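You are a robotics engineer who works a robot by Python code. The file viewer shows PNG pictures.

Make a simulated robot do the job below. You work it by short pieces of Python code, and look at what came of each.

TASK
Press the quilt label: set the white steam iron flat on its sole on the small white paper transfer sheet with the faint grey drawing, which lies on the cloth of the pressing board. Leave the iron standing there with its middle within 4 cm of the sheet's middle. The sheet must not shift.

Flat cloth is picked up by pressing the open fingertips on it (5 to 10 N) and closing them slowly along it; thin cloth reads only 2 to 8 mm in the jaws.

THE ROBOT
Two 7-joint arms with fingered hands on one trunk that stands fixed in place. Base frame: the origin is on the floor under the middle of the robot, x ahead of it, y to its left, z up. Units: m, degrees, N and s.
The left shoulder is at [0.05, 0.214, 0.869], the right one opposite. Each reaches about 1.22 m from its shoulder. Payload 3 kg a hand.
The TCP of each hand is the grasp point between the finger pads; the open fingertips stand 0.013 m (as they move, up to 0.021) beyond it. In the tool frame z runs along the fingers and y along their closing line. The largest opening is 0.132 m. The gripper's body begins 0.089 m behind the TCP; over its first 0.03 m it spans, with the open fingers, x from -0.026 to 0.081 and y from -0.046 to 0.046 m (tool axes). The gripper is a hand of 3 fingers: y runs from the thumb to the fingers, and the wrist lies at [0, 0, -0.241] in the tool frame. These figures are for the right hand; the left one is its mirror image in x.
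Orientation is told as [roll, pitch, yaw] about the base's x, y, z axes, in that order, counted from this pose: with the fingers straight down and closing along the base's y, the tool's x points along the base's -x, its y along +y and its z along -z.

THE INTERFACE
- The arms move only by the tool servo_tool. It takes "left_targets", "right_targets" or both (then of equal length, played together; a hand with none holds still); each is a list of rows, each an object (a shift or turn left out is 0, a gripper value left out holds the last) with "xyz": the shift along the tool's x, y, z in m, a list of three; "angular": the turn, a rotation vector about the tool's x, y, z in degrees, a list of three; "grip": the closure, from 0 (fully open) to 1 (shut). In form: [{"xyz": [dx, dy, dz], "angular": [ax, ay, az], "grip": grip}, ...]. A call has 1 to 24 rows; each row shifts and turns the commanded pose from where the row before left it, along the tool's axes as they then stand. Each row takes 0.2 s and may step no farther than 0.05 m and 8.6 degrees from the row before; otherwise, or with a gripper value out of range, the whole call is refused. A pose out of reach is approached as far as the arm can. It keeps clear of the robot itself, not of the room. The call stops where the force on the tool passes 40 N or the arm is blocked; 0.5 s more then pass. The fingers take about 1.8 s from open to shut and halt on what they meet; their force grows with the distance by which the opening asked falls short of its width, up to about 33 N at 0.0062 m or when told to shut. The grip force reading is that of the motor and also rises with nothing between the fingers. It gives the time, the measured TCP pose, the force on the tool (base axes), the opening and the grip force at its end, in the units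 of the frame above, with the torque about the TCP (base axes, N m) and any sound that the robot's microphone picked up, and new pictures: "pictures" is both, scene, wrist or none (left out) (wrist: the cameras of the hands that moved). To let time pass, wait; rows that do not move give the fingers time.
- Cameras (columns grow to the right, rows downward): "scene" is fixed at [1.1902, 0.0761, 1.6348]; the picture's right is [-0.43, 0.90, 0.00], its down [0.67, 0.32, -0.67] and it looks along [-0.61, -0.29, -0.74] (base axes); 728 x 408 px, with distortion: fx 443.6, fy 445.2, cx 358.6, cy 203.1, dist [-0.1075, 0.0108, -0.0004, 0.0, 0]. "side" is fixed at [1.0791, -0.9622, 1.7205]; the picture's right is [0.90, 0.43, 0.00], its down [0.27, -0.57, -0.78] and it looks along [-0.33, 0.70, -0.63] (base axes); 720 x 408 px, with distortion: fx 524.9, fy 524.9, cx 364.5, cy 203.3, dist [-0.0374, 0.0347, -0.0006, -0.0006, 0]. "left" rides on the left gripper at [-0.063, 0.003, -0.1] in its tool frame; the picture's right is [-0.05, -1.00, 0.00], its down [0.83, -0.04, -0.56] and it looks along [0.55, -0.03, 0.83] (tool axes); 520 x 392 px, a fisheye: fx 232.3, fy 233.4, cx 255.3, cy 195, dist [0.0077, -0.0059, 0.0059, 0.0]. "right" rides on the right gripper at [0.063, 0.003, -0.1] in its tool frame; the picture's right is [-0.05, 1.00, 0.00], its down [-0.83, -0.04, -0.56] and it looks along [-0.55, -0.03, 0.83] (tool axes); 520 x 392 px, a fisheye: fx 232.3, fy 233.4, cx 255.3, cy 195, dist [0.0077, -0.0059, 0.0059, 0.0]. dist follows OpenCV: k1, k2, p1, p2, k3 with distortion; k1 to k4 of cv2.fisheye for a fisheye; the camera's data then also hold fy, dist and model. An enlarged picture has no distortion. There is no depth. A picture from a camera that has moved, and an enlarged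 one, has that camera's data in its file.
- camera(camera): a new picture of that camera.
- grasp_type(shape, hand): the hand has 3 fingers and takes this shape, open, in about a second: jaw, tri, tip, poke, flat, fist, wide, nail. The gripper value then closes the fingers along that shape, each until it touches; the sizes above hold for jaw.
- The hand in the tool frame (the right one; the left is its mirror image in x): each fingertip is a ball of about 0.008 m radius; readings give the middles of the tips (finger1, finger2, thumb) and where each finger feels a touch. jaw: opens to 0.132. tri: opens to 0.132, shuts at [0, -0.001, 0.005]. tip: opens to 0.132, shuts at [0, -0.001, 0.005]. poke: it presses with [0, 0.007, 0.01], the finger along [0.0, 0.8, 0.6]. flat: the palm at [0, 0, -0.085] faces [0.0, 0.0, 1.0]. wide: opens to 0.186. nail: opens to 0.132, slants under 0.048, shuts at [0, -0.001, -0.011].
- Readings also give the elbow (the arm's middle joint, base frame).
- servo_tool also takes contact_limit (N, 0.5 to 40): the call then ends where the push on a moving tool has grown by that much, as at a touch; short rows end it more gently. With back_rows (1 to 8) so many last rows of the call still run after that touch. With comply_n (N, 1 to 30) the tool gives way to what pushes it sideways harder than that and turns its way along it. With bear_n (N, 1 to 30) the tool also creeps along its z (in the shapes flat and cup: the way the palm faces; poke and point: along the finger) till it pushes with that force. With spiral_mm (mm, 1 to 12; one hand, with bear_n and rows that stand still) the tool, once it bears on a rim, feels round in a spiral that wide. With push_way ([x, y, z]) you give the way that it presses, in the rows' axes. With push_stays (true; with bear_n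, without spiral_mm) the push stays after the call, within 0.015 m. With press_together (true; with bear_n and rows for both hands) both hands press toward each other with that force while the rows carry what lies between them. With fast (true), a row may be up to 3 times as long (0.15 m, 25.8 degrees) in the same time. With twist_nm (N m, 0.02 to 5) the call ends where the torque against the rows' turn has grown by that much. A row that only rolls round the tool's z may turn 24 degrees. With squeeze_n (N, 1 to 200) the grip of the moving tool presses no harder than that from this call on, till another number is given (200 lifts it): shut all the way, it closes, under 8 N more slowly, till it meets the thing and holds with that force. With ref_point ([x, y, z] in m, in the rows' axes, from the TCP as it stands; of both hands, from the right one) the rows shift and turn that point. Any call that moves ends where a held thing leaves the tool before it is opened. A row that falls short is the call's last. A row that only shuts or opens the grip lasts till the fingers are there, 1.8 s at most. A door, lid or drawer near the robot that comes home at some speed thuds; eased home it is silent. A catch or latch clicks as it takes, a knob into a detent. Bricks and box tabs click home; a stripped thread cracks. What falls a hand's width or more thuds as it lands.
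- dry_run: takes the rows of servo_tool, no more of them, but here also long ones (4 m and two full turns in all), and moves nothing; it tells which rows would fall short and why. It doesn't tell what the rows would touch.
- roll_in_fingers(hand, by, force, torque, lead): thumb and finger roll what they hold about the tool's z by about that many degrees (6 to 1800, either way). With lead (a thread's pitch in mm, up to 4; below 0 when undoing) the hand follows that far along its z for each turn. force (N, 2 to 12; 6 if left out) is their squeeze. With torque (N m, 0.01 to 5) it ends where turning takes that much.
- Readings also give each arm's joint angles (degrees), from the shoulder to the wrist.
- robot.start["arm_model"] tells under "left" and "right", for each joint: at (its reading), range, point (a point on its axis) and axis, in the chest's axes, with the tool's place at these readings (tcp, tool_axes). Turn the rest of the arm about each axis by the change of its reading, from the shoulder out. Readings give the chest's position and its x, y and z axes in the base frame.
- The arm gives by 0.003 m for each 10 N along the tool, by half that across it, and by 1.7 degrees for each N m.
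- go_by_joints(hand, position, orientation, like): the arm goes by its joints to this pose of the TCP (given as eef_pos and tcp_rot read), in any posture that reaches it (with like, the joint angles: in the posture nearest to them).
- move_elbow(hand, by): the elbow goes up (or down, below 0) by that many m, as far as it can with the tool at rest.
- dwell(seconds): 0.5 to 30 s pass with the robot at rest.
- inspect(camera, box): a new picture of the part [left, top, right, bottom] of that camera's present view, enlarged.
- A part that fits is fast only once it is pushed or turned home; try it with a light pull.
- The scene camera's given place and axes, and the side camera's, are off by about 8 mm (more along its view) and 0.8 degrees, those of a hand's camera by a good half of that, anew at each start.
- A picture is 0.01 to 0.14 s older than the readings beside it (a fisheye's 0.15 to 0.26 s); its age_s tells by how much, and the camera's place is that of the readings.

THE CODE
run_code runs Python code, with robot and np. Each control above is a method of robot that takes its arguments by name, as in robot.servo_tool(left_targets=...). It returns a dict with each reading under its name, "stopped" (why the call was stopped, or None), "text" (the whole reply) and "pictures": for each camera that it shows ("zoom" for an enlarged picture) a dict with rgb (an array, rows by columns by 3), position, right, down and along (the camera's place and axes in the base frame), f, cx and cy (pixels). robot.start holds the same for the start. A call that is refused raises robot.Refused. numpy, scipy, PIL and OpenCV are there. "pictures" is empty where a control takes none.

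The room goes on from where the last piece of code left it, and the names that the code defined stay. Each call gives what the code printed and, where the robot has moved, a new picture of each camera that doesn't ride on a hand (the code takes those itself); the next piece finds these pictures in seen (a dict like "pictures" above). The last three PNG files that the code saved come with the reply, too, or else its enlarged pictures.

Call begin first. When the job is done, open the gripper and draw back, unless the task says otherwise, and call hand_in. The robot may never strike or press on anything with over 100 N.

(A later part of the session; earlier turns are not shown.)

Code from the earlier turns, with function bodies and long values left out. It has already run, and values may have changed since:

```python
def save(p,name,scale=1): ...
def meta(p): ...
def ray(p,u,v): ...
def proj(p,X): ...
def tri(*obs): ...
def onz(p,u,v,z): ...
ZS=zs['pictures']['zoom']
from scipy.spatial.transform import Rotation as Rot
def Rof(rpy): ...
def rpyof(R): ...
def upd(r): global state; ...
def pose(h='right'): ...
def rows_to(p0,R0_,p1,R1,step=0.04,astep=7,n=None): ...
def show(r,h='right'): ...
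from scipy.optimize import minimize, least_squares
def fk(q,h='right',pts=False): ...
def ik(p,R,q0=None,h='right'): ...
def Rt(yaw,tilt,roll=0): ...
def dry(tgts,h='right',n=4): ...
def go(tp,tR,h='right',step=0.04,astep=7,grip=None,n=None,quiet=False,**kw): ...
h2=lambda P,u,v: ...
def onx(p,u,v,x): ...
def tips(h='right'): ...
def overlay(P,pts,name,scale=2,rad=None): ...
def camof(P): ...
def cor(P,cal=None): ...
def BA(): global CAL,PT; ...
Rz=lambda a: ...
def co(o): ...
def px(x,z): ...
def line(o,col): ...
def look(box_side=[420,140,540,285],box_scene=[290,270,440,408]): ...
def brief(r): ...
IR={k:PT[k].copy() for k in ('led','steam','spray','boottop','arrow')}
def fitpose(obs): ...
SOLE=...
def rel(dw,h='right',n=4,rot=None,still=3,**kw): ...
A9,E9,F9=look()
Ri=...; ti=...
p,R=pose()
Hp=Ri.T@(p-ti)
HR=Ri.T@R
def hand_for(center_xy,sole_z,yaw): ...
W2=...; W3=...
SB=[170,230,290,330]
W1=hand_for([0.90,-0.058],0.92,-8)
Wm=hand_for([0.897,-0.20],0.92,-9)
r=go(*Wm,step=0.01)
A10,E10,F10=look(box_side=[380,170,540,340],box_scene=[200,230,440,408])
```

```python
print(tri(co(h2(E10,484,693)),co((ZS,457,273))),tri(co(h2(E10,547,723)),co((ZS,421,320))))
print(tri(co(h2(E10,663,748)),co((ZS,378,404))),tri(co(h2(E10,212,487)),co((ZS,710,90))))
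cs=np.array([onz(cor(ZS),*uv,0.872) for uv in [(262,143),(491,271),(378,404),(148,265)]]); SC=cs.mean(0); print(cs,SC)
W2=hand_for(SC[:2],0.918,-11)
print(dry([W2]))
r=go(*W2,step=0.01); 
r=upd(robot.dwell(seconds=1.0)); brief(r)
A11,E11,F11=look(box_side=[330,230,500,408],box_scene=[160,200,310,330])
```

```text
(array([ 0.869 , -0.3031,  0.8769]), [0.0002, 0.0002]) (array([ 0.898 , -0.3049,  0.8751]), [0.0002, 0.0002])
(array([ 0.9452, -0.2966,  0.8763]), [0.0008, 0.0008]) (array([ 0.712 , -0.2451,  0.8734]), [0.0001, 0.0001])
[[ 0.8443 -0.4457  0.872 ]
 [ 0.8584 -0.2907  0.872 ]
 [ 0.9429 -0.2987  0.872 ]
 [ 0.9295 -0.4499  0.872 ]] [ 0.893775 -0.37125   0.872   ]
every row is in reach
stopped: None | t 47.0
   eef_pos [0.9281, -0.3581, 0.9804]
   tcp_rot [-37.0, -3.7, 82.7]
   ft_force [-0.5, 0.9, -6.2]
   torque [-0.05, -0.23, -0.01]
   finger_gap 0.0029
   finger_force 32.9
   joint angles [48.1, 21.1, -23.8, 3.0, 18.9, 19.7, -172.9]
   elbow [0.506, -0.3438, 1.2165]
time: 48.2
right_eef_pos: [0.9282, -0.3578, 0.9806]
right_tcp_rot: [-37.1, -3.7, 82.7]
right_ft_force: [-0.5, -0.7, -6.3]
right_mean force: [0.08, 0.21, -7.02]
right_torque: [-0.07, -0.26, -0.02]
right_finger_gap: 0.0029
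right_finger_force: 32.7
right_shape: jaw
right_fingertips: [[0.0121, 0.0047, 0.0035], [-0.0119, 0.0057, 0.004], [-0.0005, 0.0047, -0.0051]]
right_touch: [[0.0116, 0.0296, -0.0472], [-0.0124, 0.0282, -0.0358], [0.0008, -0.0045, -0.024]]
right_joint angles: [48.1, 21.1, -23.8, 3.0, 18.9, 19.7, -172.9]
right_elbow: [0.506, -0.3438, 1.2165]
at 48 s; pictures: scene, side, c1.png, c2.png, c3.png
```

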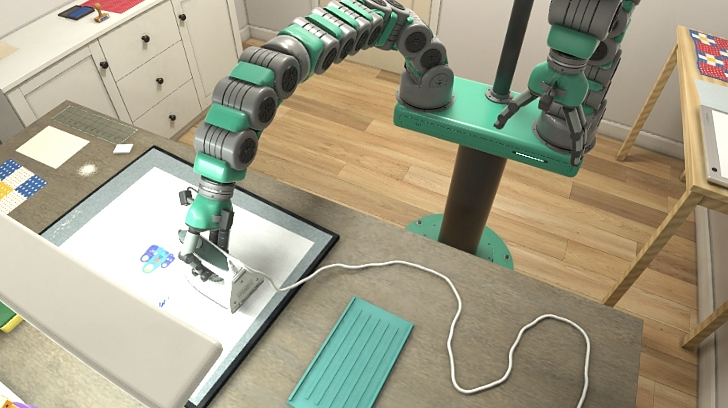

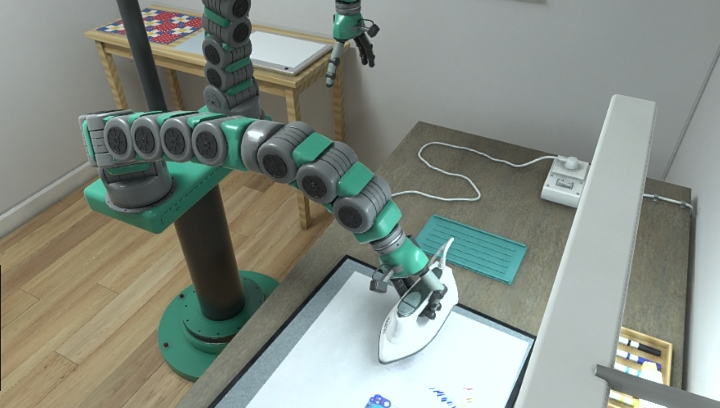

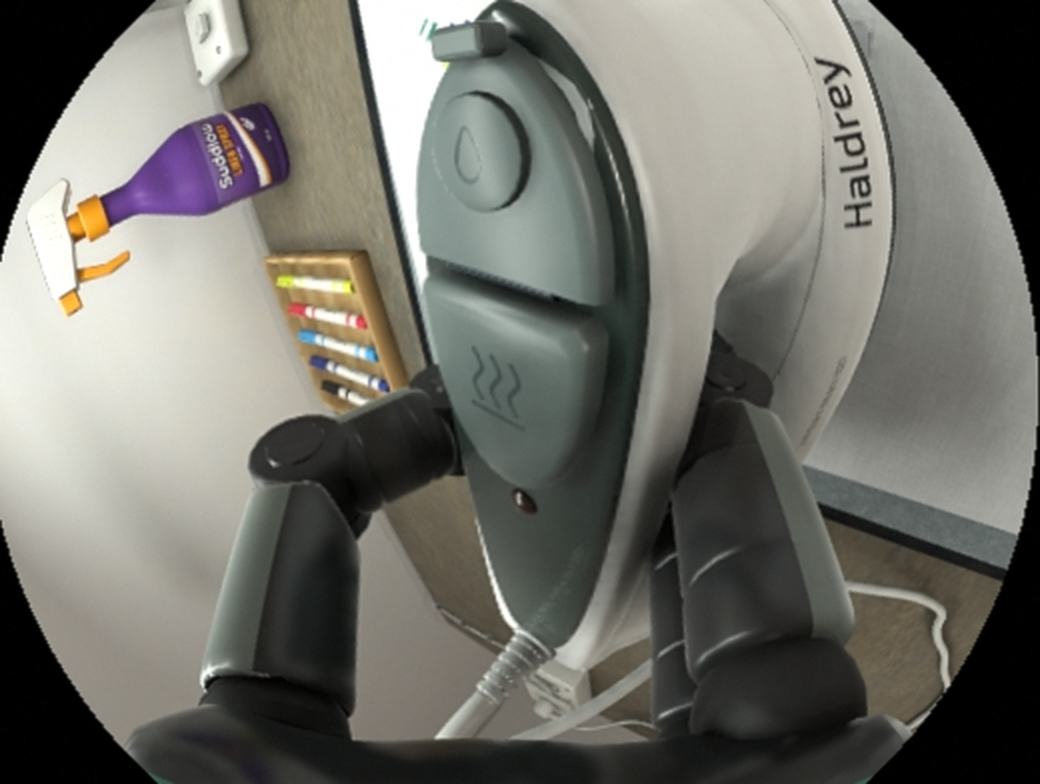

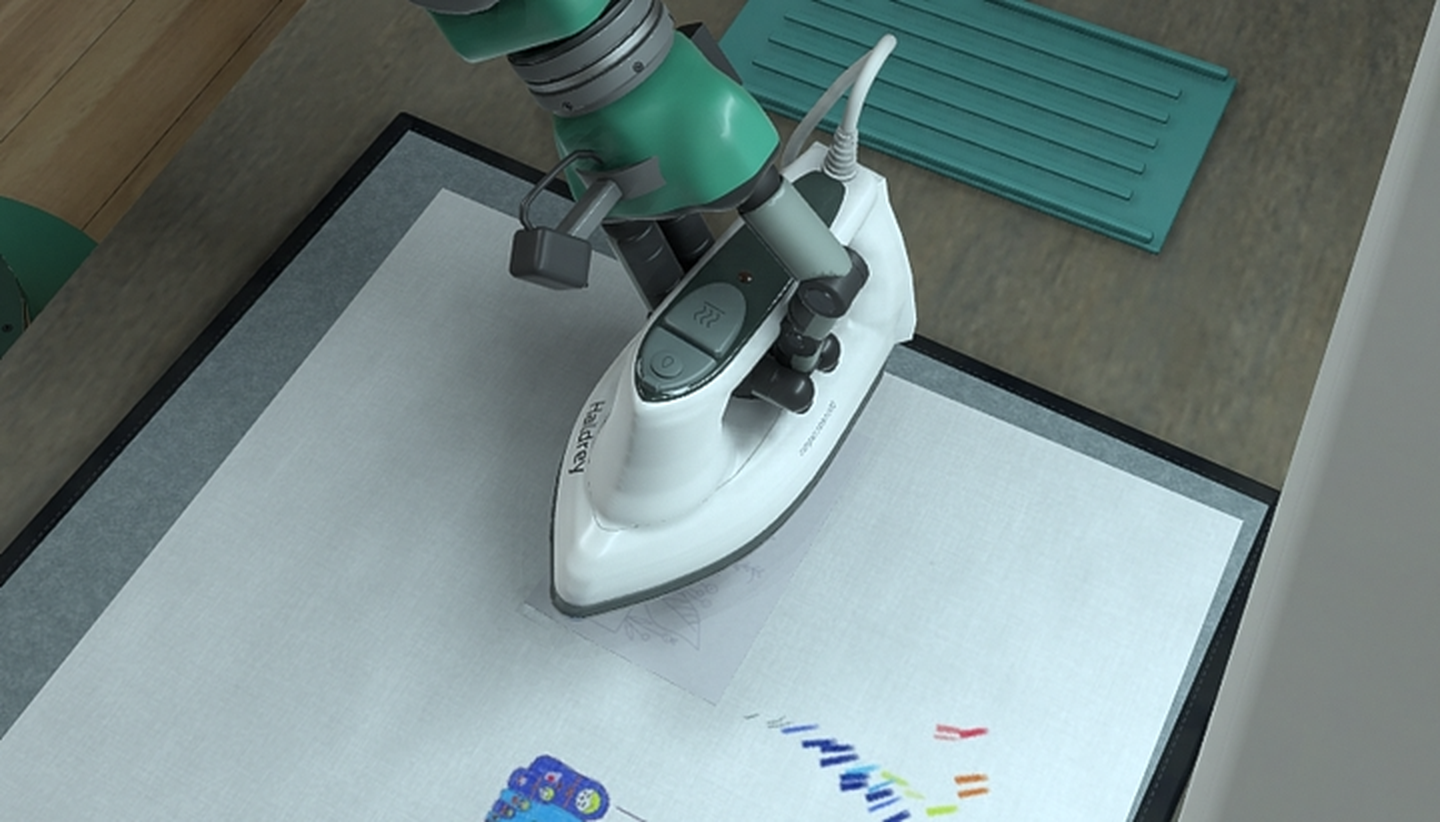

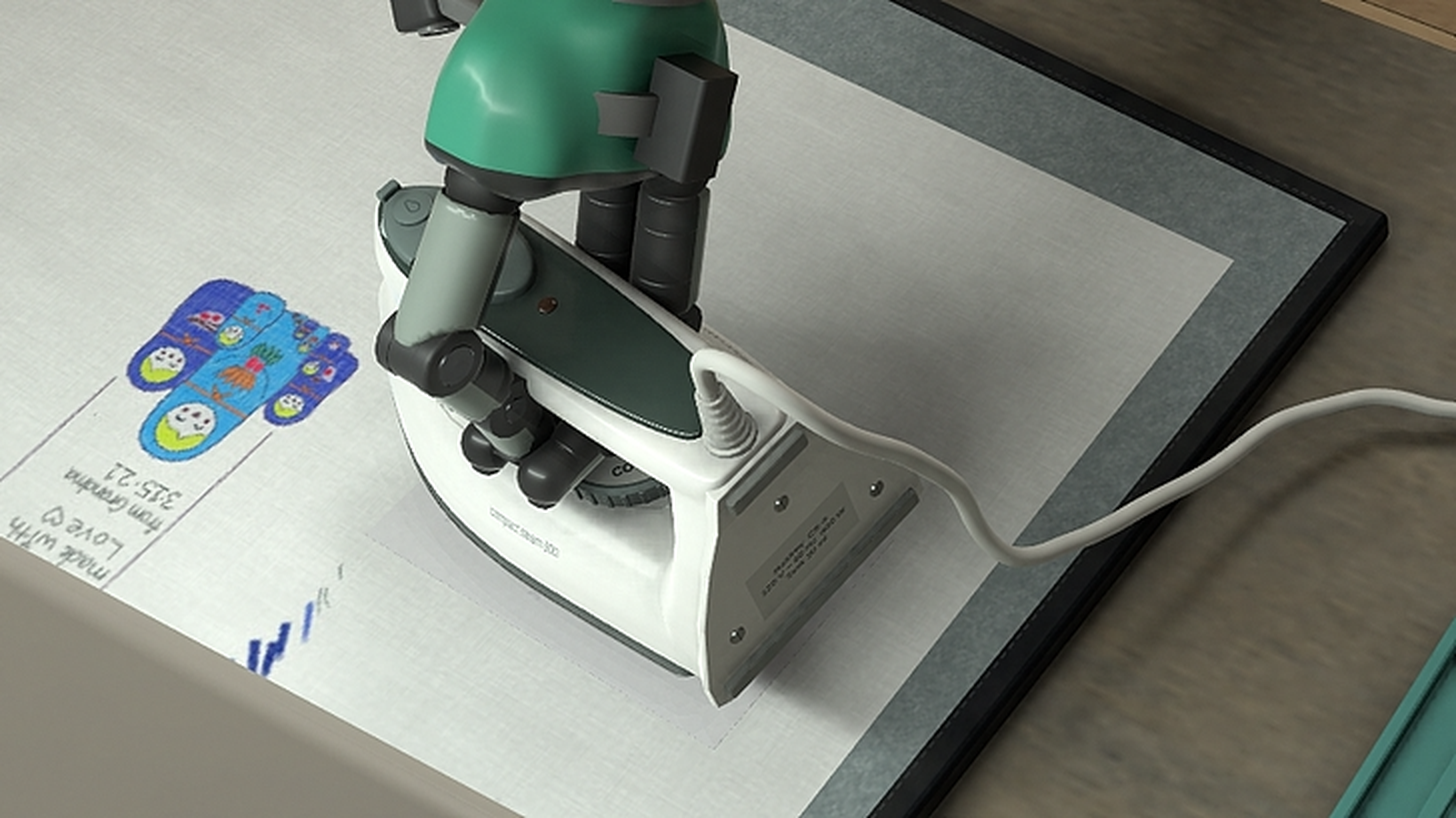

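```python
def fitpose2(obs,Ri0,ti0):
    c=np.array([0.938,-0.055,0.915])
    x0=np.r_[Ri0@c+ti0-c,Rot.from_matrix(Ri0).as_rotvec()]
    def f(x):
        Rm=Rot.from_rotvec(x[3:]).as_matrix(); out=[]
        for nm,o in obs:
            oo,d=ray(*co(o)); X=Rm@(IR[nm]-c)+c+x[:3]; out.append(np.cross(X-oo,d))
        return np.concatenate(out)*1000
    s=least_squares(f,x0,loss='soft_l1')
    print('centre',(c+s.x[:3]).round(4),'rot xyz',Rot.from_rotvec(s.x[3:]).as_euler('xyz',degrees=True).round(1),'res',np.linalg.norm(s.fun.reshape(-1,3),axis=1).round(1))
    Rm=Rot.from_rotvec(s.x[3:]).as_matrix()
    return Rm,c+s.x[:3]-Rm@c
p,R=pose(); Ri=R@HR.T; ti=p-Ri@Hp
o11=[('led',h2(A11,524,501)),('steam',h2(A11,496,385)),('spray',h2(A11,467,156)),('H',h2(A11,858,225)),('y',h2(A11,830,62)),
('led',h2(E11,744,278)),('steam',h2(E11,707,317)),('spray',h2(E11,667,361)),('farc',h2(E11,802,454)),('far0',h2(E11,834,403)),('H',h2(E11,597,403)),('y',h2(E11,577,472)),('boottop',h2(E11,847,132)),('seam',h2(E11,602,527)),
('led',h2(F11,548,305)),('spray',h2(F11,412,207)),('farc',h2(F11,491,511)),('far0',h2(F11,558,555))]
Ri,ti=fitpose2(o11,Ri,ti)
fitpose2(o11[5:],Ri,ti); fitpose2(o11[:14],Ri,ti)
print((SOLE@Ri.T+ti).round(4))
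Hp=Ri.T@(p-ti); HR=Ri.T@R
print(Hp,rpyof(HR)); print((tips()-ti)@Ri)
print('heel edge', onz(cor(F11),917/2,490/2,0.925), onz(cor(F11),722/2,706/2,0.925))
```

```text
centre [ 0.8928 -0.3677  0.9653] rot xyz [ 0.1  4.1 -9. ] res [0.6 0.9 0.4 2.5 2.  0.4 0.6 1.  1.  1.1 1.4 0.9 0.2 0.7 0.1 0.8 0.5 0.9]
centre [ 0.8932 -0.3675  0.9656] rot xyz [ 0.3  4.  -9.1] res [0.1 0.8 0.9 0.8 0.5 1.7 0.5 0.3 0.6 0.2 0.8 0.3 0.7]
centre [ 0.8926 -0.3677  0.9654] rot xyz [ 0.1  4.2 -9. ] res [0.5 0.9 0.4 2.3 1.8 0.4 0.6 0.9 1.2 1.3 1.2 0.9 0.3 0.9]
[[ 0.8725 -0.4677  0.9174]
 [ 0.8436 -0.3953  0.9203]
 [ 0.9243 -0.4081  0.9145]
 [ 0.8475 -0.3453  0.9207]
 [ 0.9381 -0.3596  0.9141]
 [ 0.8616 -0.2817  0.9205]
 [ 0.9463 -0.2951  0.9144]]
[ 0.97020377 -0.03961869  0.93258072] [-41.20694952  -3.46982092  91.98172975]
[[ 0.96937993 -0.05138528  0.92612945]
 [ 0.96812665 -0.02739563  0.92654895]
 [ 0.96329643 -0.03940317  0.93335026]]
heel edge [ 0.864  -0.2689  0.925 ] [ 0.9504 -0.2797  0.925 ]
at 48 s; pictures: none, as the robot has not moved
```

```python
W=hand_for(SC[:2]+[-0.001,0.001],0.90,-13)
print(dry([W]))
r=upd(robot.servo_tool(right_targets=[{'grip':1.0},{},{},{}],squeeze_n=16)); brief(r)
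r=go(*W,step=0.003,astep=0.7)
r=upd(robot.dwell(seconds=1.5)); brief(r)
A12,E12,F12=look(box_side=[330,230,500,408],box_scene=[160,200,310,330])
```

```text
every row is in reach
time: 49.4
right_eef_pos: [0.9282, -0.3578, 0.9806]
right_tcp_rot: [-37.1, -3.7, 82.7]
right_ft_force: [-0.7, 0.4, -6.5]
right_mean force: [-0.06, 0.18, -7.06]
right_torque: [-0.05, -0.24, 0.0]
right_finger_gap: 0.0002
right_finger_force: 16.3
right_shape: jaw
right_fingertips: [[0.0124, 0.0045, 0.005], [-0.0119, 0.0057, 0.004], [-0.0001, 0.0032, -0.0041]]
right_touch: [[0.0118, 0.0284, -0.0479], [-0.0121, 0.0267, -0.0349], [-0.0005, -0.0063, -0.024]]
right_joint angles: [48.1, 21.1, -23.8, 3.0, 18.9, 19.7, -172.9]
right_elbow: [0.506, -0.3438, 1.2165]
right joints allow a turn about the tool's z of: [360.0, 0.0]
stopped: None | t 51.5
   eef_pos [0.93, -0.3594, 0.9676]
   tcp_rot [-41.0, -3.6, 78.6]
   ft_force [-0.1, -0.2, -7.1]
   torque [-0.06, -0.26, 0.0]
   finger_gap 0.0
   finger_force 15.7
   joint angles [56.3, 21.3, -29.7, 2.2, 14.7, 18.1, -163.0]
   elbow [0.4931, -0.3409, 1.1947]
time: 53.0
right_eef_pos: [0.9297, -0.3598, 0.9673]
right_tcp_rot: [-40.9, -3.5, 78.8]
right_ft_force: [-0.8, -0.1, -6.7]
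right_mean force: [-0.15, 0.3, -7.0]
right_torque: [-0.08, -0.24, 0.03]
right_finger_gap: 0.0
right_finger_force: 16.2
right_shape: jaw
right_fingertips: [[0.0124, 0.0045, 0.005], [-0.0129, 0.0056, 0.0049], [0.0001, 0.004, -0.0022]]
right_touch: [[0.0121, 0.0272, -0.0485], [-0.0123, 0.0279, -0.0347], [0.0004, -0.0073, -0.0239]]
right_joint angles: [56.3, 21.3, -29.6, 2.2, 14.7, 18.1, -163.0]
right_elbow: [0.4931, -0.3409, 1.1947]
at 53 s; pictures: scene, side, c1.png, c2.png, c3.png
```

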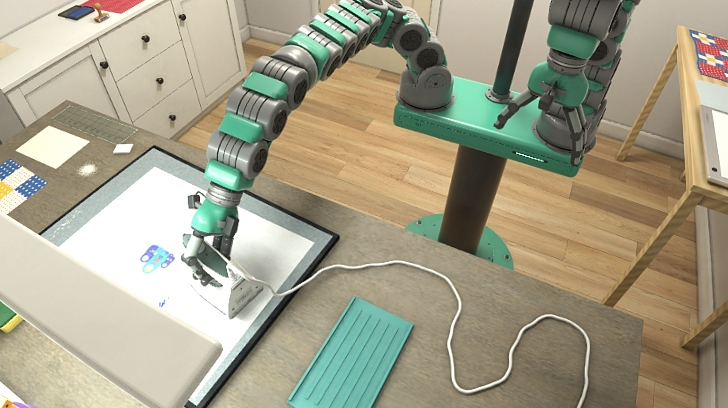

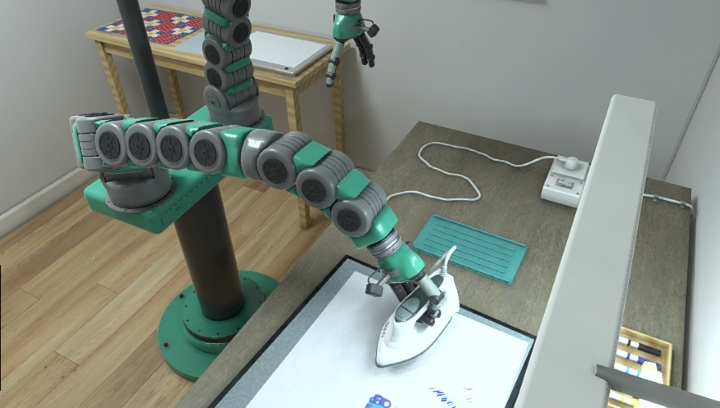

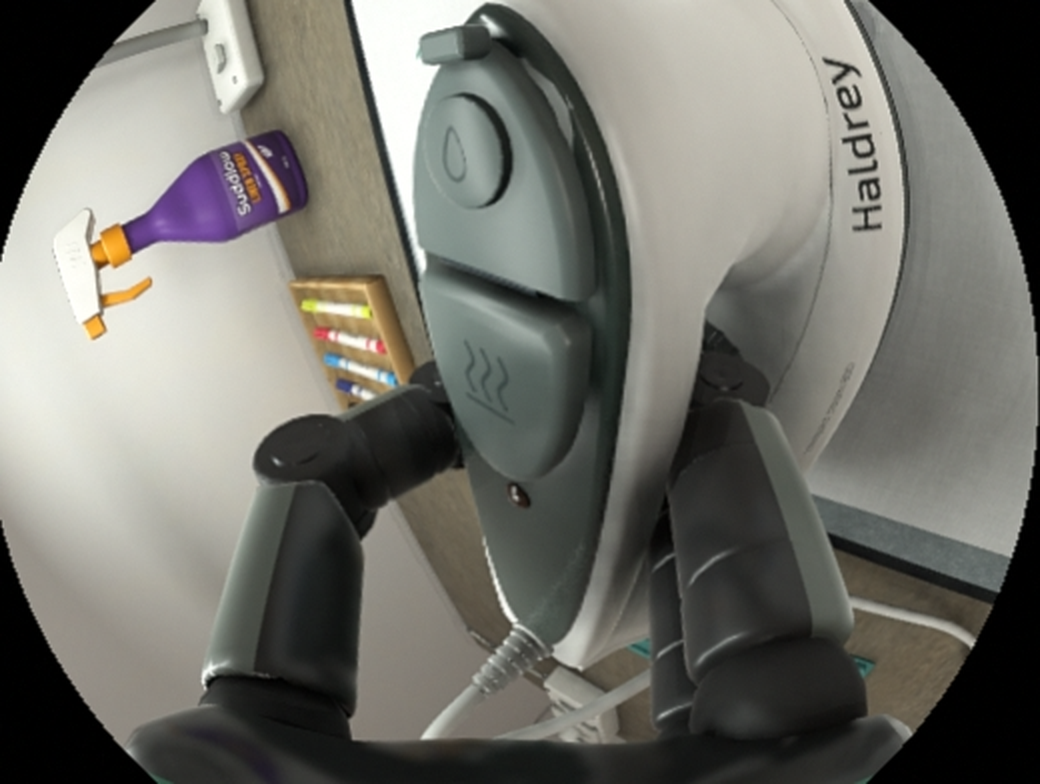

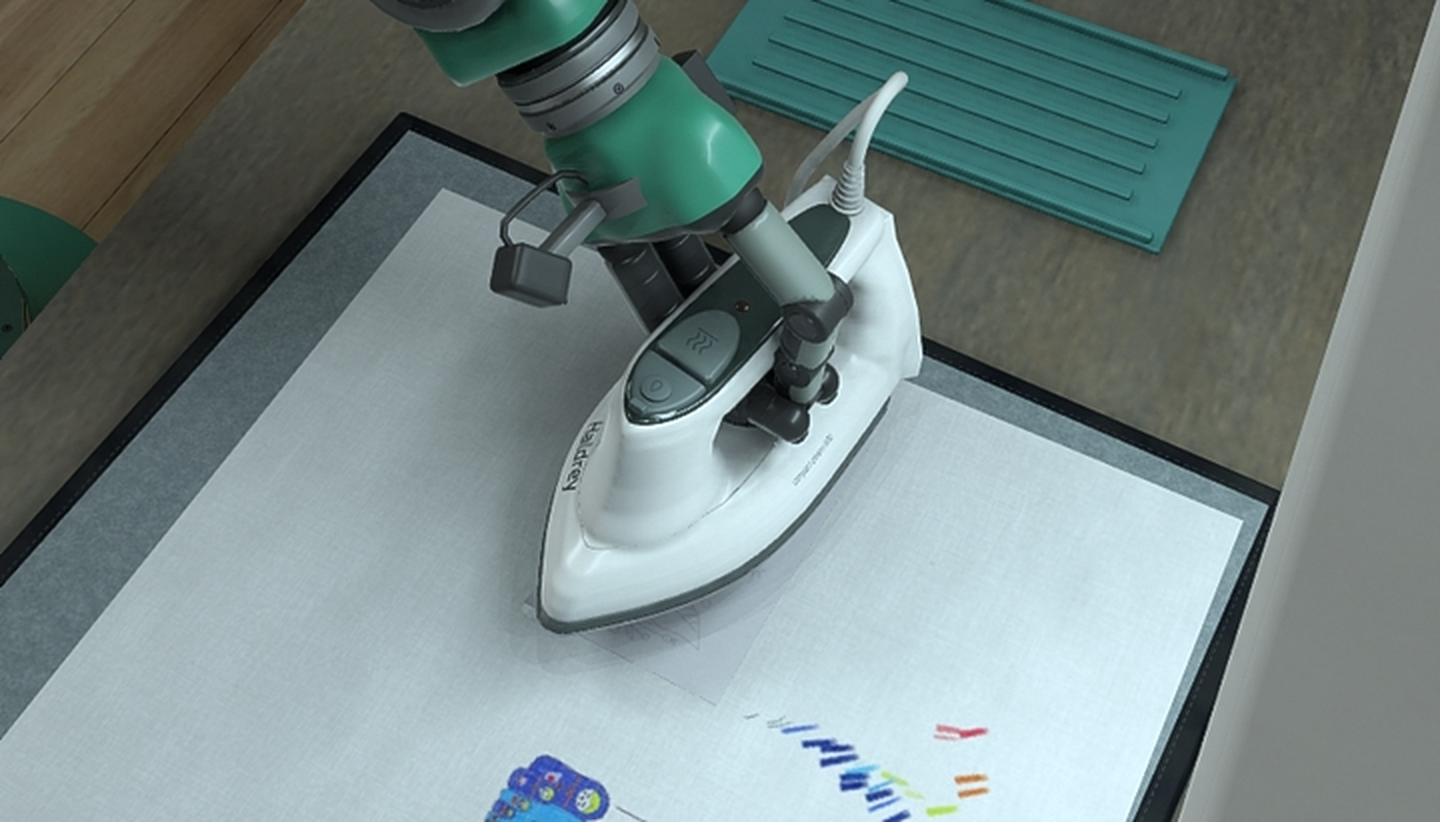

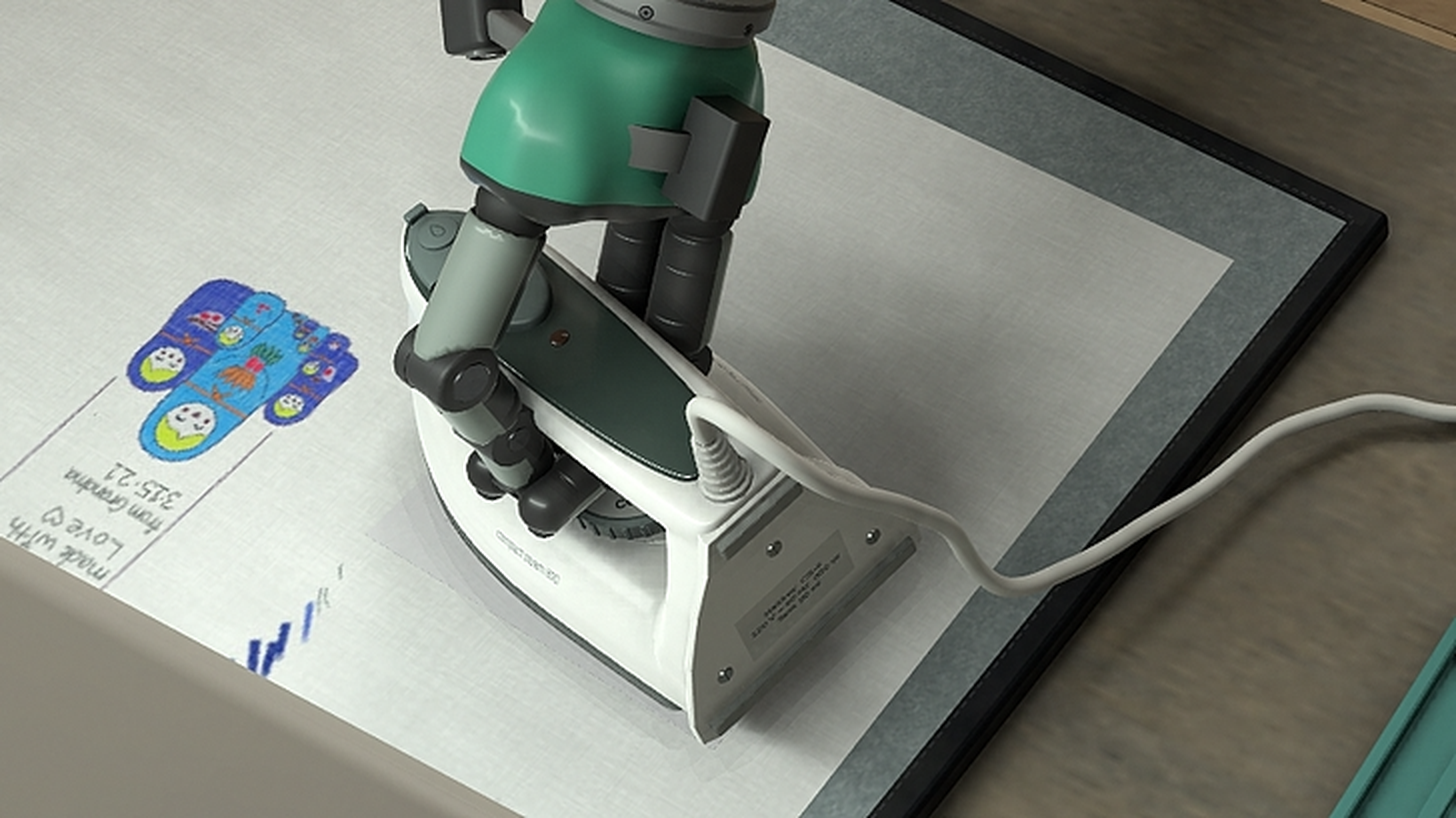

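```python
p,R=pose(); Ri=R@HR.T; ti=p-Ri@Hp
o12=[('led',h2(A12,517,495)),('steam',h2(A12,487,378)),('spray',h2(A12,454,154)),('H',h2(A12,867,229)),('y',h2(A12,840,62)),
('led',h2(E12,742,306)),('steam',h2(E12,700,342)),('spray',h2(E12,655,386)),('farc',h2(E12,795,484)),('far0',h2(E12,831,435)),('H',h2(E12,594,423)),('y',h2(E12,569,490)),('boottop',h2(E12,855,166)),('seam',h2(E12,587,547)),
('led',h2(F12,560,338)),('spray',h2(F12,436,232)),('farc',h2(F12,498,535)),('far0',h2(F12,559,582))]
Ri,ti=fitpose2(o12,Ri,ti)
print((SOLE@Ri.T+ti).round(4))
Hp=Ri.T@(p-ti); HR=Ri.T@R
print(Hp,rpyof(HR)); print((tips()-ti)@Ri)
print('touch',np.array([Hp+HR@np.array(t) for t in r['right_touch']]).round(4))
```

```text
centre [ 0.8924 -0.3679  0.949 ] rot xyz [  0.3   3.7 -13.2] res [0.9 1.4 1.  3.4 3.1 1.1 0.3 0.8 1.1 1.2 1.6 0.7 1.  1.  0.2 1.1 0.8 0.9]
[[ 0.8652 -0.466   0.9006]
 [ 0.8417 -0.3917  0.9036]
 [ 0.9213 -0.4103  0.8983]
 [ 0.8492 -0.3421  0.9041]
 [ 0.9386 -0.363   0.8982]
 [ 0.8679 -0.2797  0.9042]
 [ 0.9515 -0.2993  0.8986]]
[ 0.97118406 -0.03851135  0.93538979] [-44.59981856  -3.04624518  92.19007035]
[[ 0.97195001 -0.05051622  0.92802051]
 [ 0.9701303  -0.0252658   0.92866483]
 [ 0.96679572 -0.03871304  0.93414409]]
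touch [[ 0.9183 -0.0534  0.9502]
 [ 0.9265 -0.0282  0.9412]
 [ 0.9597 -0.0405  0.9575]]
at 53 s; pictures: none, as the robot has not moved
```

```python
def st(r,tag=''):
    print(tag,r['stopped'],'pos',r['right_eef_pos'],'rot',r['right_tcp_rot'],'F',r.get('right_mean force',r['right_ft_force']),'T',r['right_torque'],'gap',r['right_finger_gap'],'gf',r['right_finger_force'])
r=rel([0.002,0,-0.015],n=8,contact_limit=2.5); st(r)
for i in range(10):
    r=rel([0,0,-0.002],n=2,still=4); st(r,i)
    F=r.get('right_mean force',r['right_ft_force'])
    if r['stopped'] or F[2]>-6.0: break
brief(r)
```

```text
None pos [0.9309, -0.361, 0.9524] rot [-40.9, -3.5, 78.8] F [0.18, 0.41, -6.64] T [-0.08, -0.2, -0.01] gap 0.0 gf 15.8
0 None pos [0.931, -0.3598, 0.9492] rot [-40.9, -3.5, 78.8] F [0.07, 0.18, -7.12] T [-0.09, -0.24, -0.02] gap 0.0 gf 16.0
1 None pos [0.9299, -0.3596, 0.9459] rot [-40.9, -3.5, 78.8] F [0.08, 0.33, -6.81] T [-0.08, -0.21, -0.03] gap 0.0 gf 16.0
2 None pos [0.9294, -0.36, 0.9473] rot [-40.9, -3.5, 78.8] F [-0.02, 0.05, -6.84] T [-0.05, -0.19, -0.01] gap 0.0 gf 16.8
3 None pos [0.9313, -0.3616, 0.9429] rot [-40.9, -3.5, 78.8] F [-0.08, 0.35, -6.76] T [-0.05, -0.24, 0.01] gap 0.0 gf 16.0
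4 None pos [0.9312, -0.3599, 0.9413] rot [-40.9, -3.6, 78.6] F [-0.1, 0.19, -6.82] T [0.01, -0.24, -0.01] gap 0.0 gf 16.4
5 None pos [0.9312, -0.3602, 0.9392] rot [-41.0, -3.6, 78.7] F [0.0, 0.16, -4.05] T [-0.04, -0.22, -0.06] gap 0.0 gf 16.3
time: 63.1
right_eef_pos: [0.9312, -0.3602, 0.9392]
right_tcp_rot: [-41.0, -3.6, 78.7]
right_ft_force: [-0.4, -0.2, -4.1]
right_mean force: [0.0, 0.16, -4.05]
right_torque: [-0.04, -0.22, -0.06]
right_finger_gap: 0.0
right_finger_force: 16.3
right_shape: jaw
right_fingertips: [[0.0124, 0.0045, 0.005], [-0.012, 0.0049, 0.005], [0.0001, 0.004, -0.0022]]
right_touch: [[0.0114, 0.0276, -0.0474], [-0.0123, 0.0272, -0.0346], [-0.0005, -0.0068, -0.0238]]
right_joint angles: [56.2, 21.6, -30.1, 3.0, 13.9, 16.8, -162.6]
right_elbow: [0.498, -0.3403, 1.1812]
right joints allow a turn about the tool's z of: [350.0, -10.0]
at 63 s; pictures: scene, side
```

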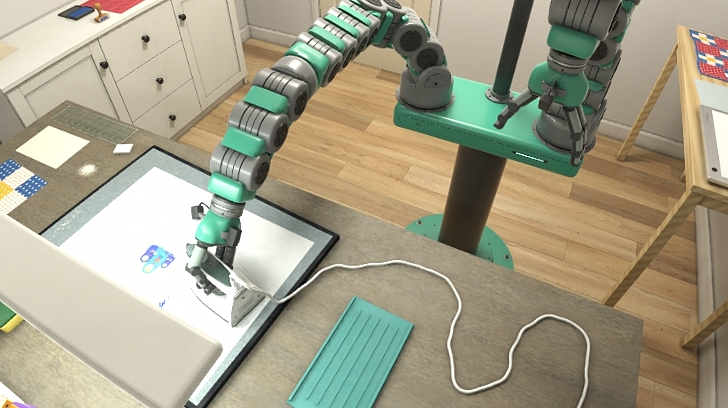

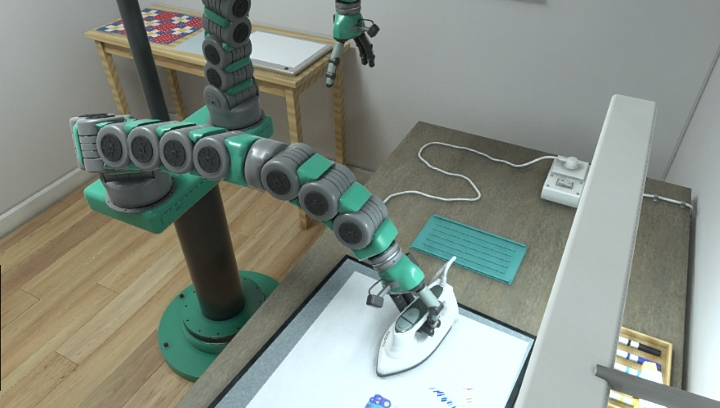

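```python
def pivot(ang,dz=0):
    p,R=pose(); Rw=R@HR.T
    pv=p+Rw@(np.array([0.982,-0.02,0.867])-Hp); ax=Rw@np.array([0,1,0.]); ax[2]=0; ax/=np.linalg.norm(ax)
    Q=Rot.from_rotvec(ax*np.radians(ang)).as_matrix()
    return rel(Q@(p-pv)+pv-p+[0,0,dz],n=3,rot=Q,still=4)
for i in range(3):
    r=pivot(-1.2); st(r,i)
    F=r['right_mean force']
    if F[2]>-0.5 or np.hypot(F[0],F[1])>1.5: break
A13,E13,F13=look(box_side=[330,230,500,408],box_scene=[160,200,310,330])
```

```text
0 None pos [0.9295, -0.3604, 0.9396] rot [-42.4, -3.5, 78.8] F [0.05, 0.22, -5.87] T [0.0, -0.21, -0.03] gap 0.0 gf 15.6
1 None pos [0.9267, -0.3599, 0.9387] rot [-43.5, -3.3, 79.1] F [0.05, -0.2, -3.78] T [-0.02, -0.16, -0.04] gap 0.0 gf 15.7
2 None pos [0.9259, -0.3578, 0.9382] rot [-44.4, -3.7, 78.9] F [0.92, 0.13, -1.82] T [-0.06, -0.06, -0.09] gap 0.0 gf 15.6
at 68 s; pictures: scene, side, c1.png, c2.png, c3.png
```

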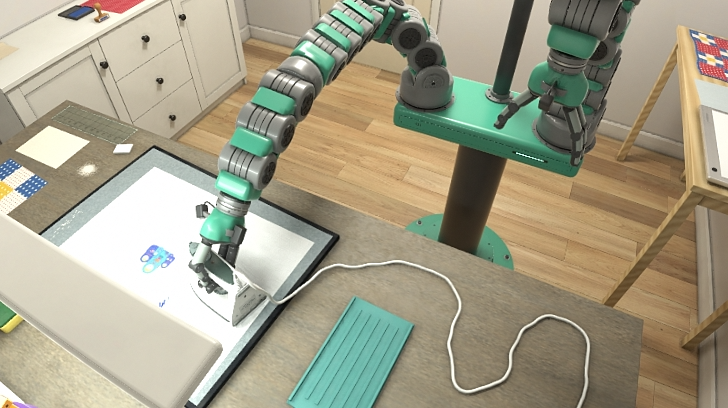

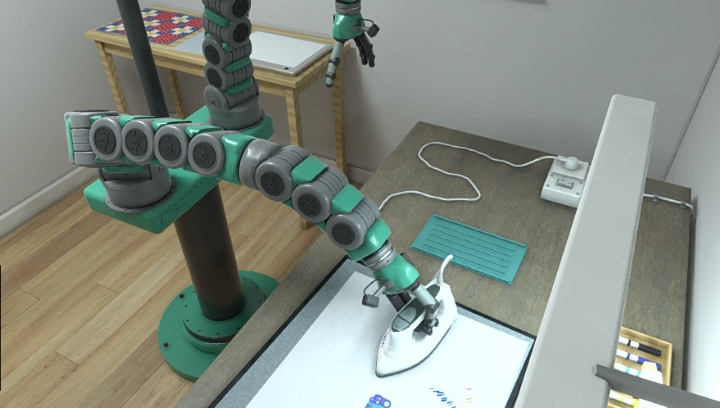

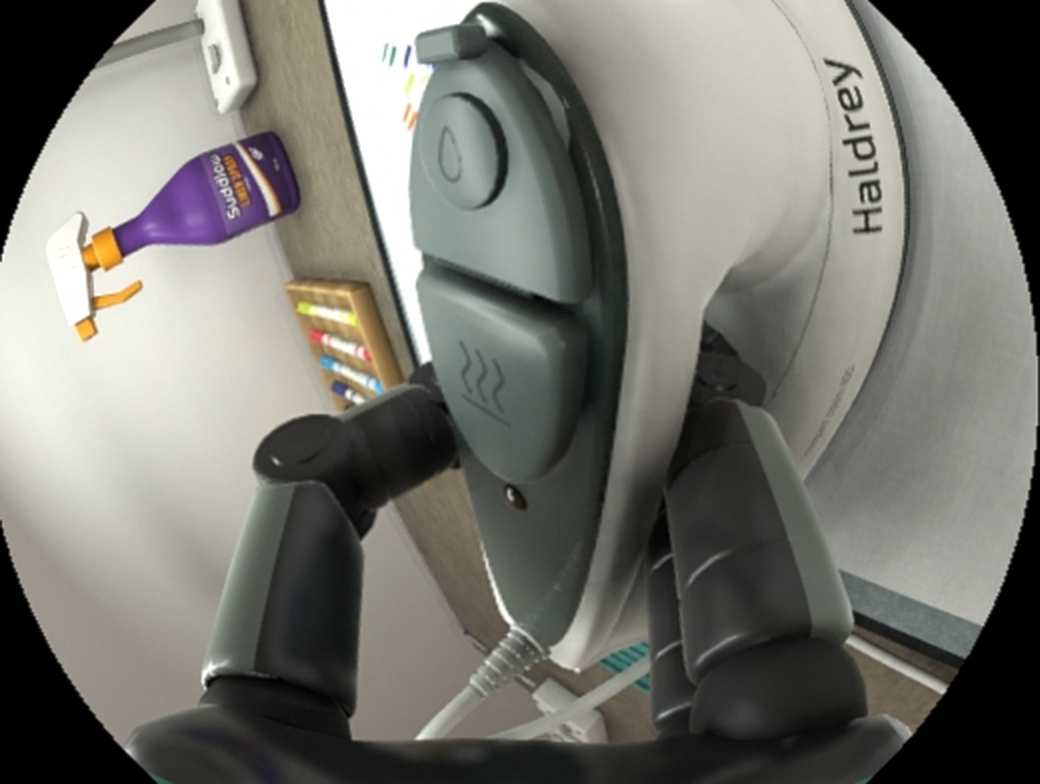

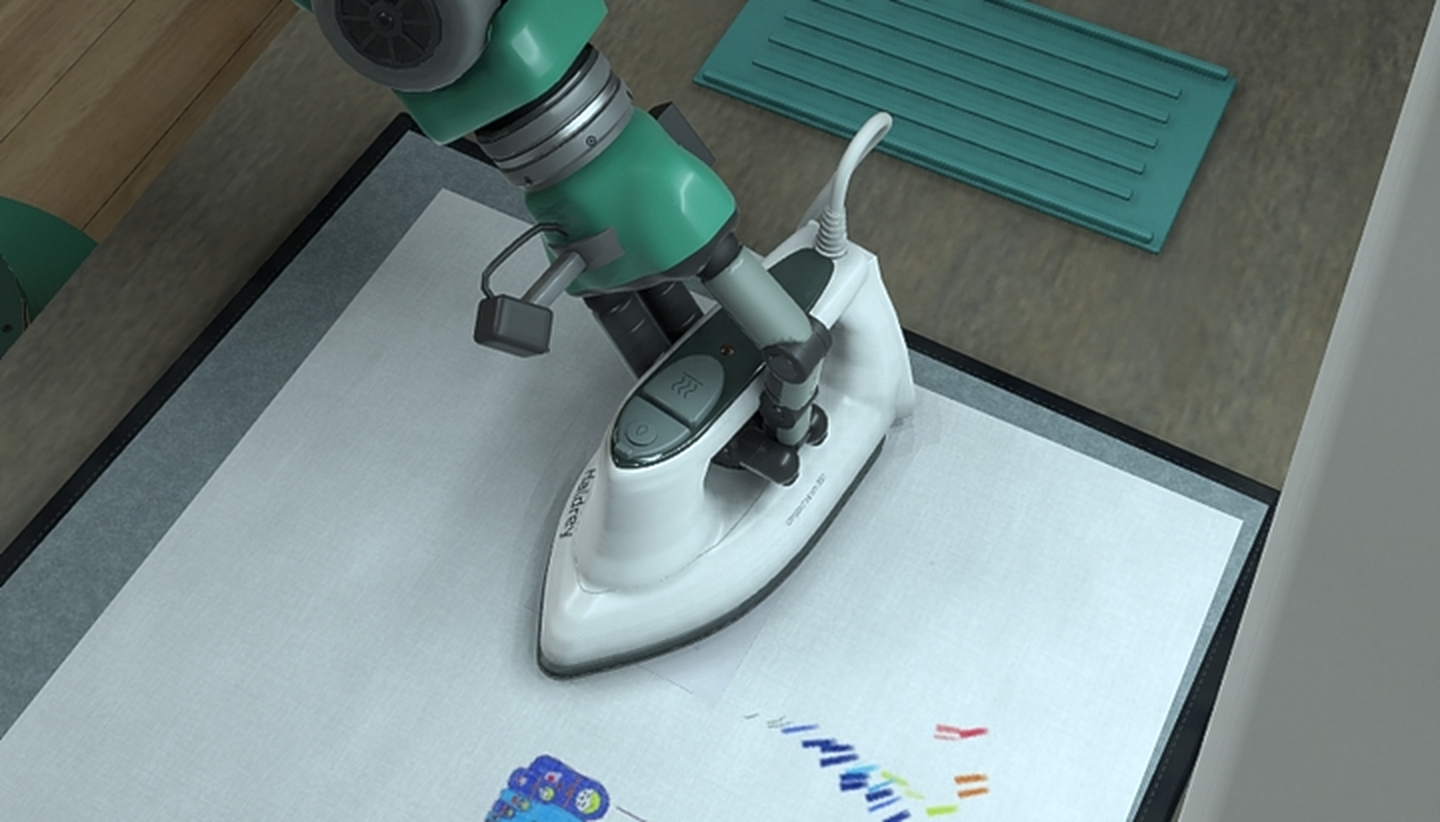

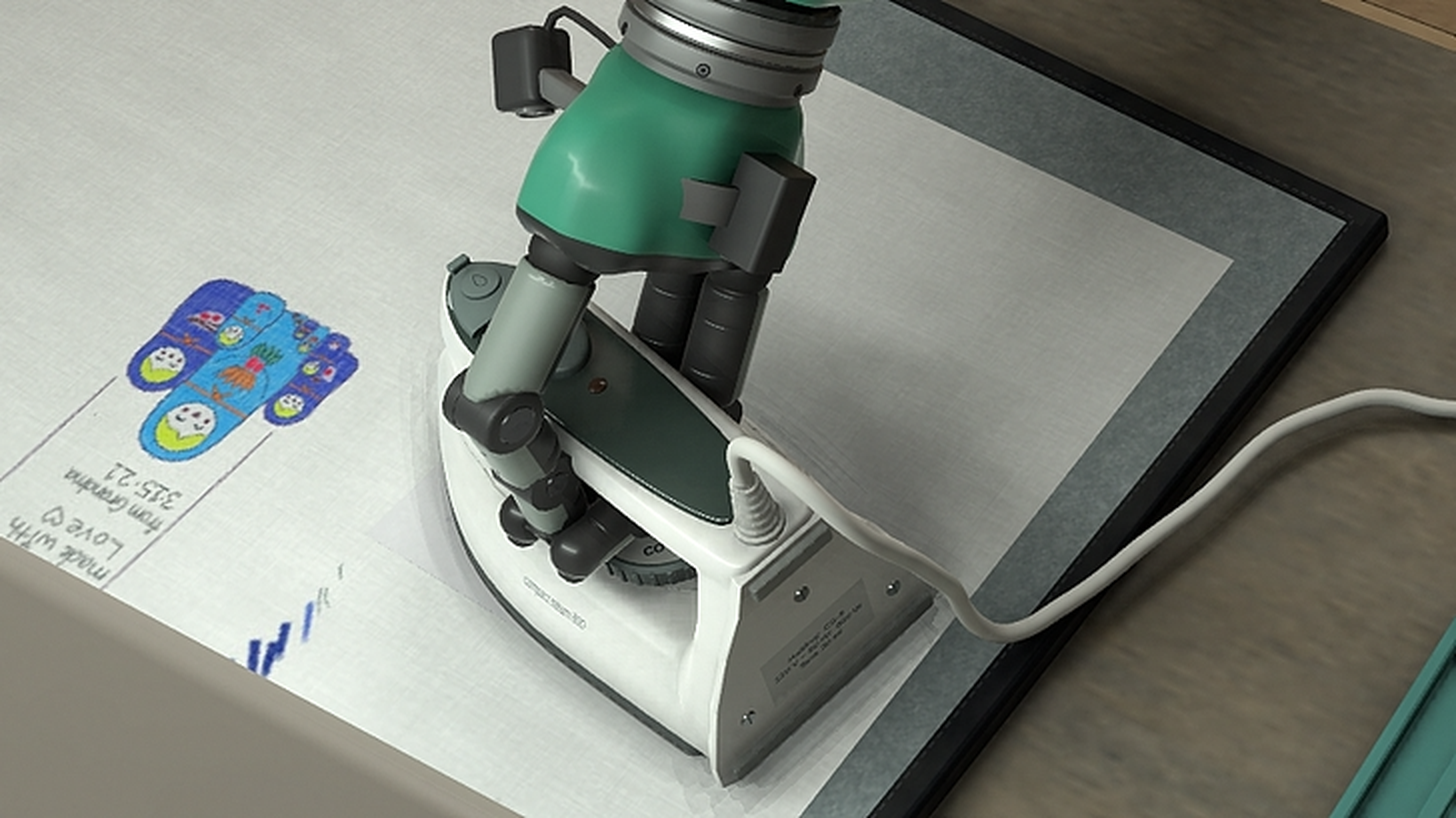

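```python
p,R=pose(); Ri=R@HR.T; ti=p-Ri@Hp
o13=[('led',h2(A13,514,497)),('steam',h2(A13,483,379)),('spray',h2(A13,450,155)),('H',h2(A13,868,232)),('y',h2(A13,841,63)),
('led',h2(E13,727,350)),('steam',h2(E13,686,386)),('spray',h2(E13,641,431)),('farc',h2(E13,788,524)),('far0',h2(E13,824,475)),('H',h2(E13,589,471)),('y',h2(E13,566,537)),('boottop',h2(E13,836,209)),('seam',h2(E13,583,590)),
('led',h2(F13,598,385)),('spray',h2(F13,480,281)),('farc',h2(F13,525,580)),('far0',h2(F13,585,626))]
Ri,ti=fitpose2(o13,Ri,ti)
print((SOLE@Ri.T+ti).round(4))
def iniron():
    p,R=pose(); 
    print('  TCP in iron',(Ri.T@(p-ti)).round(4),rpyof(Ri.T@R).round(1),'tips',((tips()-ti)@Ri).round(4).tolist())
iniron()
r=upd(robot.servo_tool(right_targets=[{'grip':1.0},{},{},{},{}],squeeze_n=6)); st(r); iniron(); print(r.get('right_touch'))
r=upd(robot.servo_tool(right_targets=[{'grip':1.0},{},{},{},{}],squeeze_n=2)); st(r); iniron(); print(r.get('right_touch'))
```

```text
centre [ 0.8906 -0.3669  0.9186] rot xyz [  0.5   0.2 -13.4] res [1.9 1.7 0.8 4.3 3.6 1.  0.4 0.3 1.  1.4 2.1 0.4 1.2 0.8 0.5 1.3 0.6 0.4]
[[ 0.866  -0.4654  0.8696]
 [ 0.8426 -0.391   0.8703]
 [ 0.9224 -0.4099  0.8701]
 [ 0.8503 -0.3414  0.8708]
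 [ 0.9398 -0.3627  0.8705]
 [ 0.8692 -0.2791  0.8714]
 [ 0.9529 -0.299   0.8712]]
  TCP in iron [ 0.9702 -0.0378  0.9346] [-44.6  -3.1  92.3] tips [[0.971, -0.0498, 0.9272], [0.9697, -0.0255, 0.9283], [0.9658, -0.038, 0.9333]]
 None pos [0.9257, -0.3578, 0.938] rot [-44.4, -3.7, 78.9] F [1.2, 0.49, -1.64] T [-0.02, -0.08, -0.04] gap 0.0 gf 6.2
  TCP in iron [ 0.97   -0.0379  0.9344] [-44.6  -3.1  92.3] tips [[0.971, -0.0495, 0.9284], [0.9695, -0.0255, 0.9281], [0.9668, -0.0375, 0.9344]]
[[0.0124, 0.0271, -0.049], [-0.0122, 0.026, -0.0346], [-0.0005, -0.0089, -0.0238]]
 None pos [0.9256, -0.3578, 0.9382] rot [-44.4, -3.7, 78.9] F [0.56, 0.76, -1.76] T [-0.04, -0.08, -0.04] gap 0.0 gf 1.7
  TCP in iron [ 0.9699 -0.0379  0.9346] [-44.6  -3.1  92.3] tips [[0.9707, -0.05, 0.927], [0.9689, -0.0257, 0.927], [0.9689, -0.0378, 0.9345]]
[[0.0127, 0.0274, -0.0478], [-0.0119, 0.0263, -0.0352], [0.0006, -0.0084, -0.024]]
at 70 s; pictures: scene, side
```

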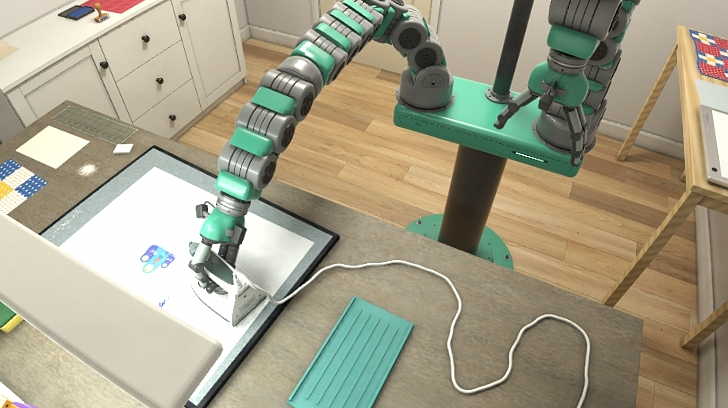

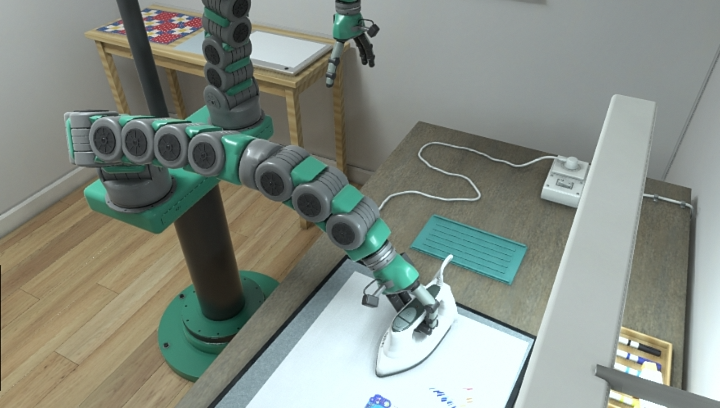

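```python
def step(dx,dz,grip=None,n=2,still=3,**kw):
    p,R=pose(); rows=rows_to(p,R,p+Ri@np.array([dx,0,dz]),R,n=n)
    if grip is not None:
        g0=step.g
        for i,r_ in enumerate(rows): r_['grip']=grip if abs(grip-g0)<0.07 else g0+(grip-g0)*(i+1)/n
        step.g=grip
    r=upd(robot.servo_tool(right_targets=rows+[{} for _ in range(still)],**kw)); st(r); iniron(); print('  touch',r.get('right_touch'))
    return r
step.g=1.0
r=step(0,0.0015,grip=0.965,n=1)
A14,E14,F14=look(box_side=[360,260,480,385],box_scene=[170,220,290,330])
```

```text
None pos [0.9267, -0.3582, 0.9406] rot [-44.7, -3.3, 79.0] F [0.29, 0.03, -1.07] T [0.0, -0.02, -0.02] gap 0.0036 gf 0.0
  TCP in iron [ 0.971 -0.038  0.937] [-44.9  -2.7  92.4] tips [[0.9689, -0.05, 0.9266], [0.9675, -0.0259, 0.9259], [0.9736, -0.0382, 0.939]]
  touch None
at 71 s; pictures: scene, side, c1.png, c2.png, c3.png
```

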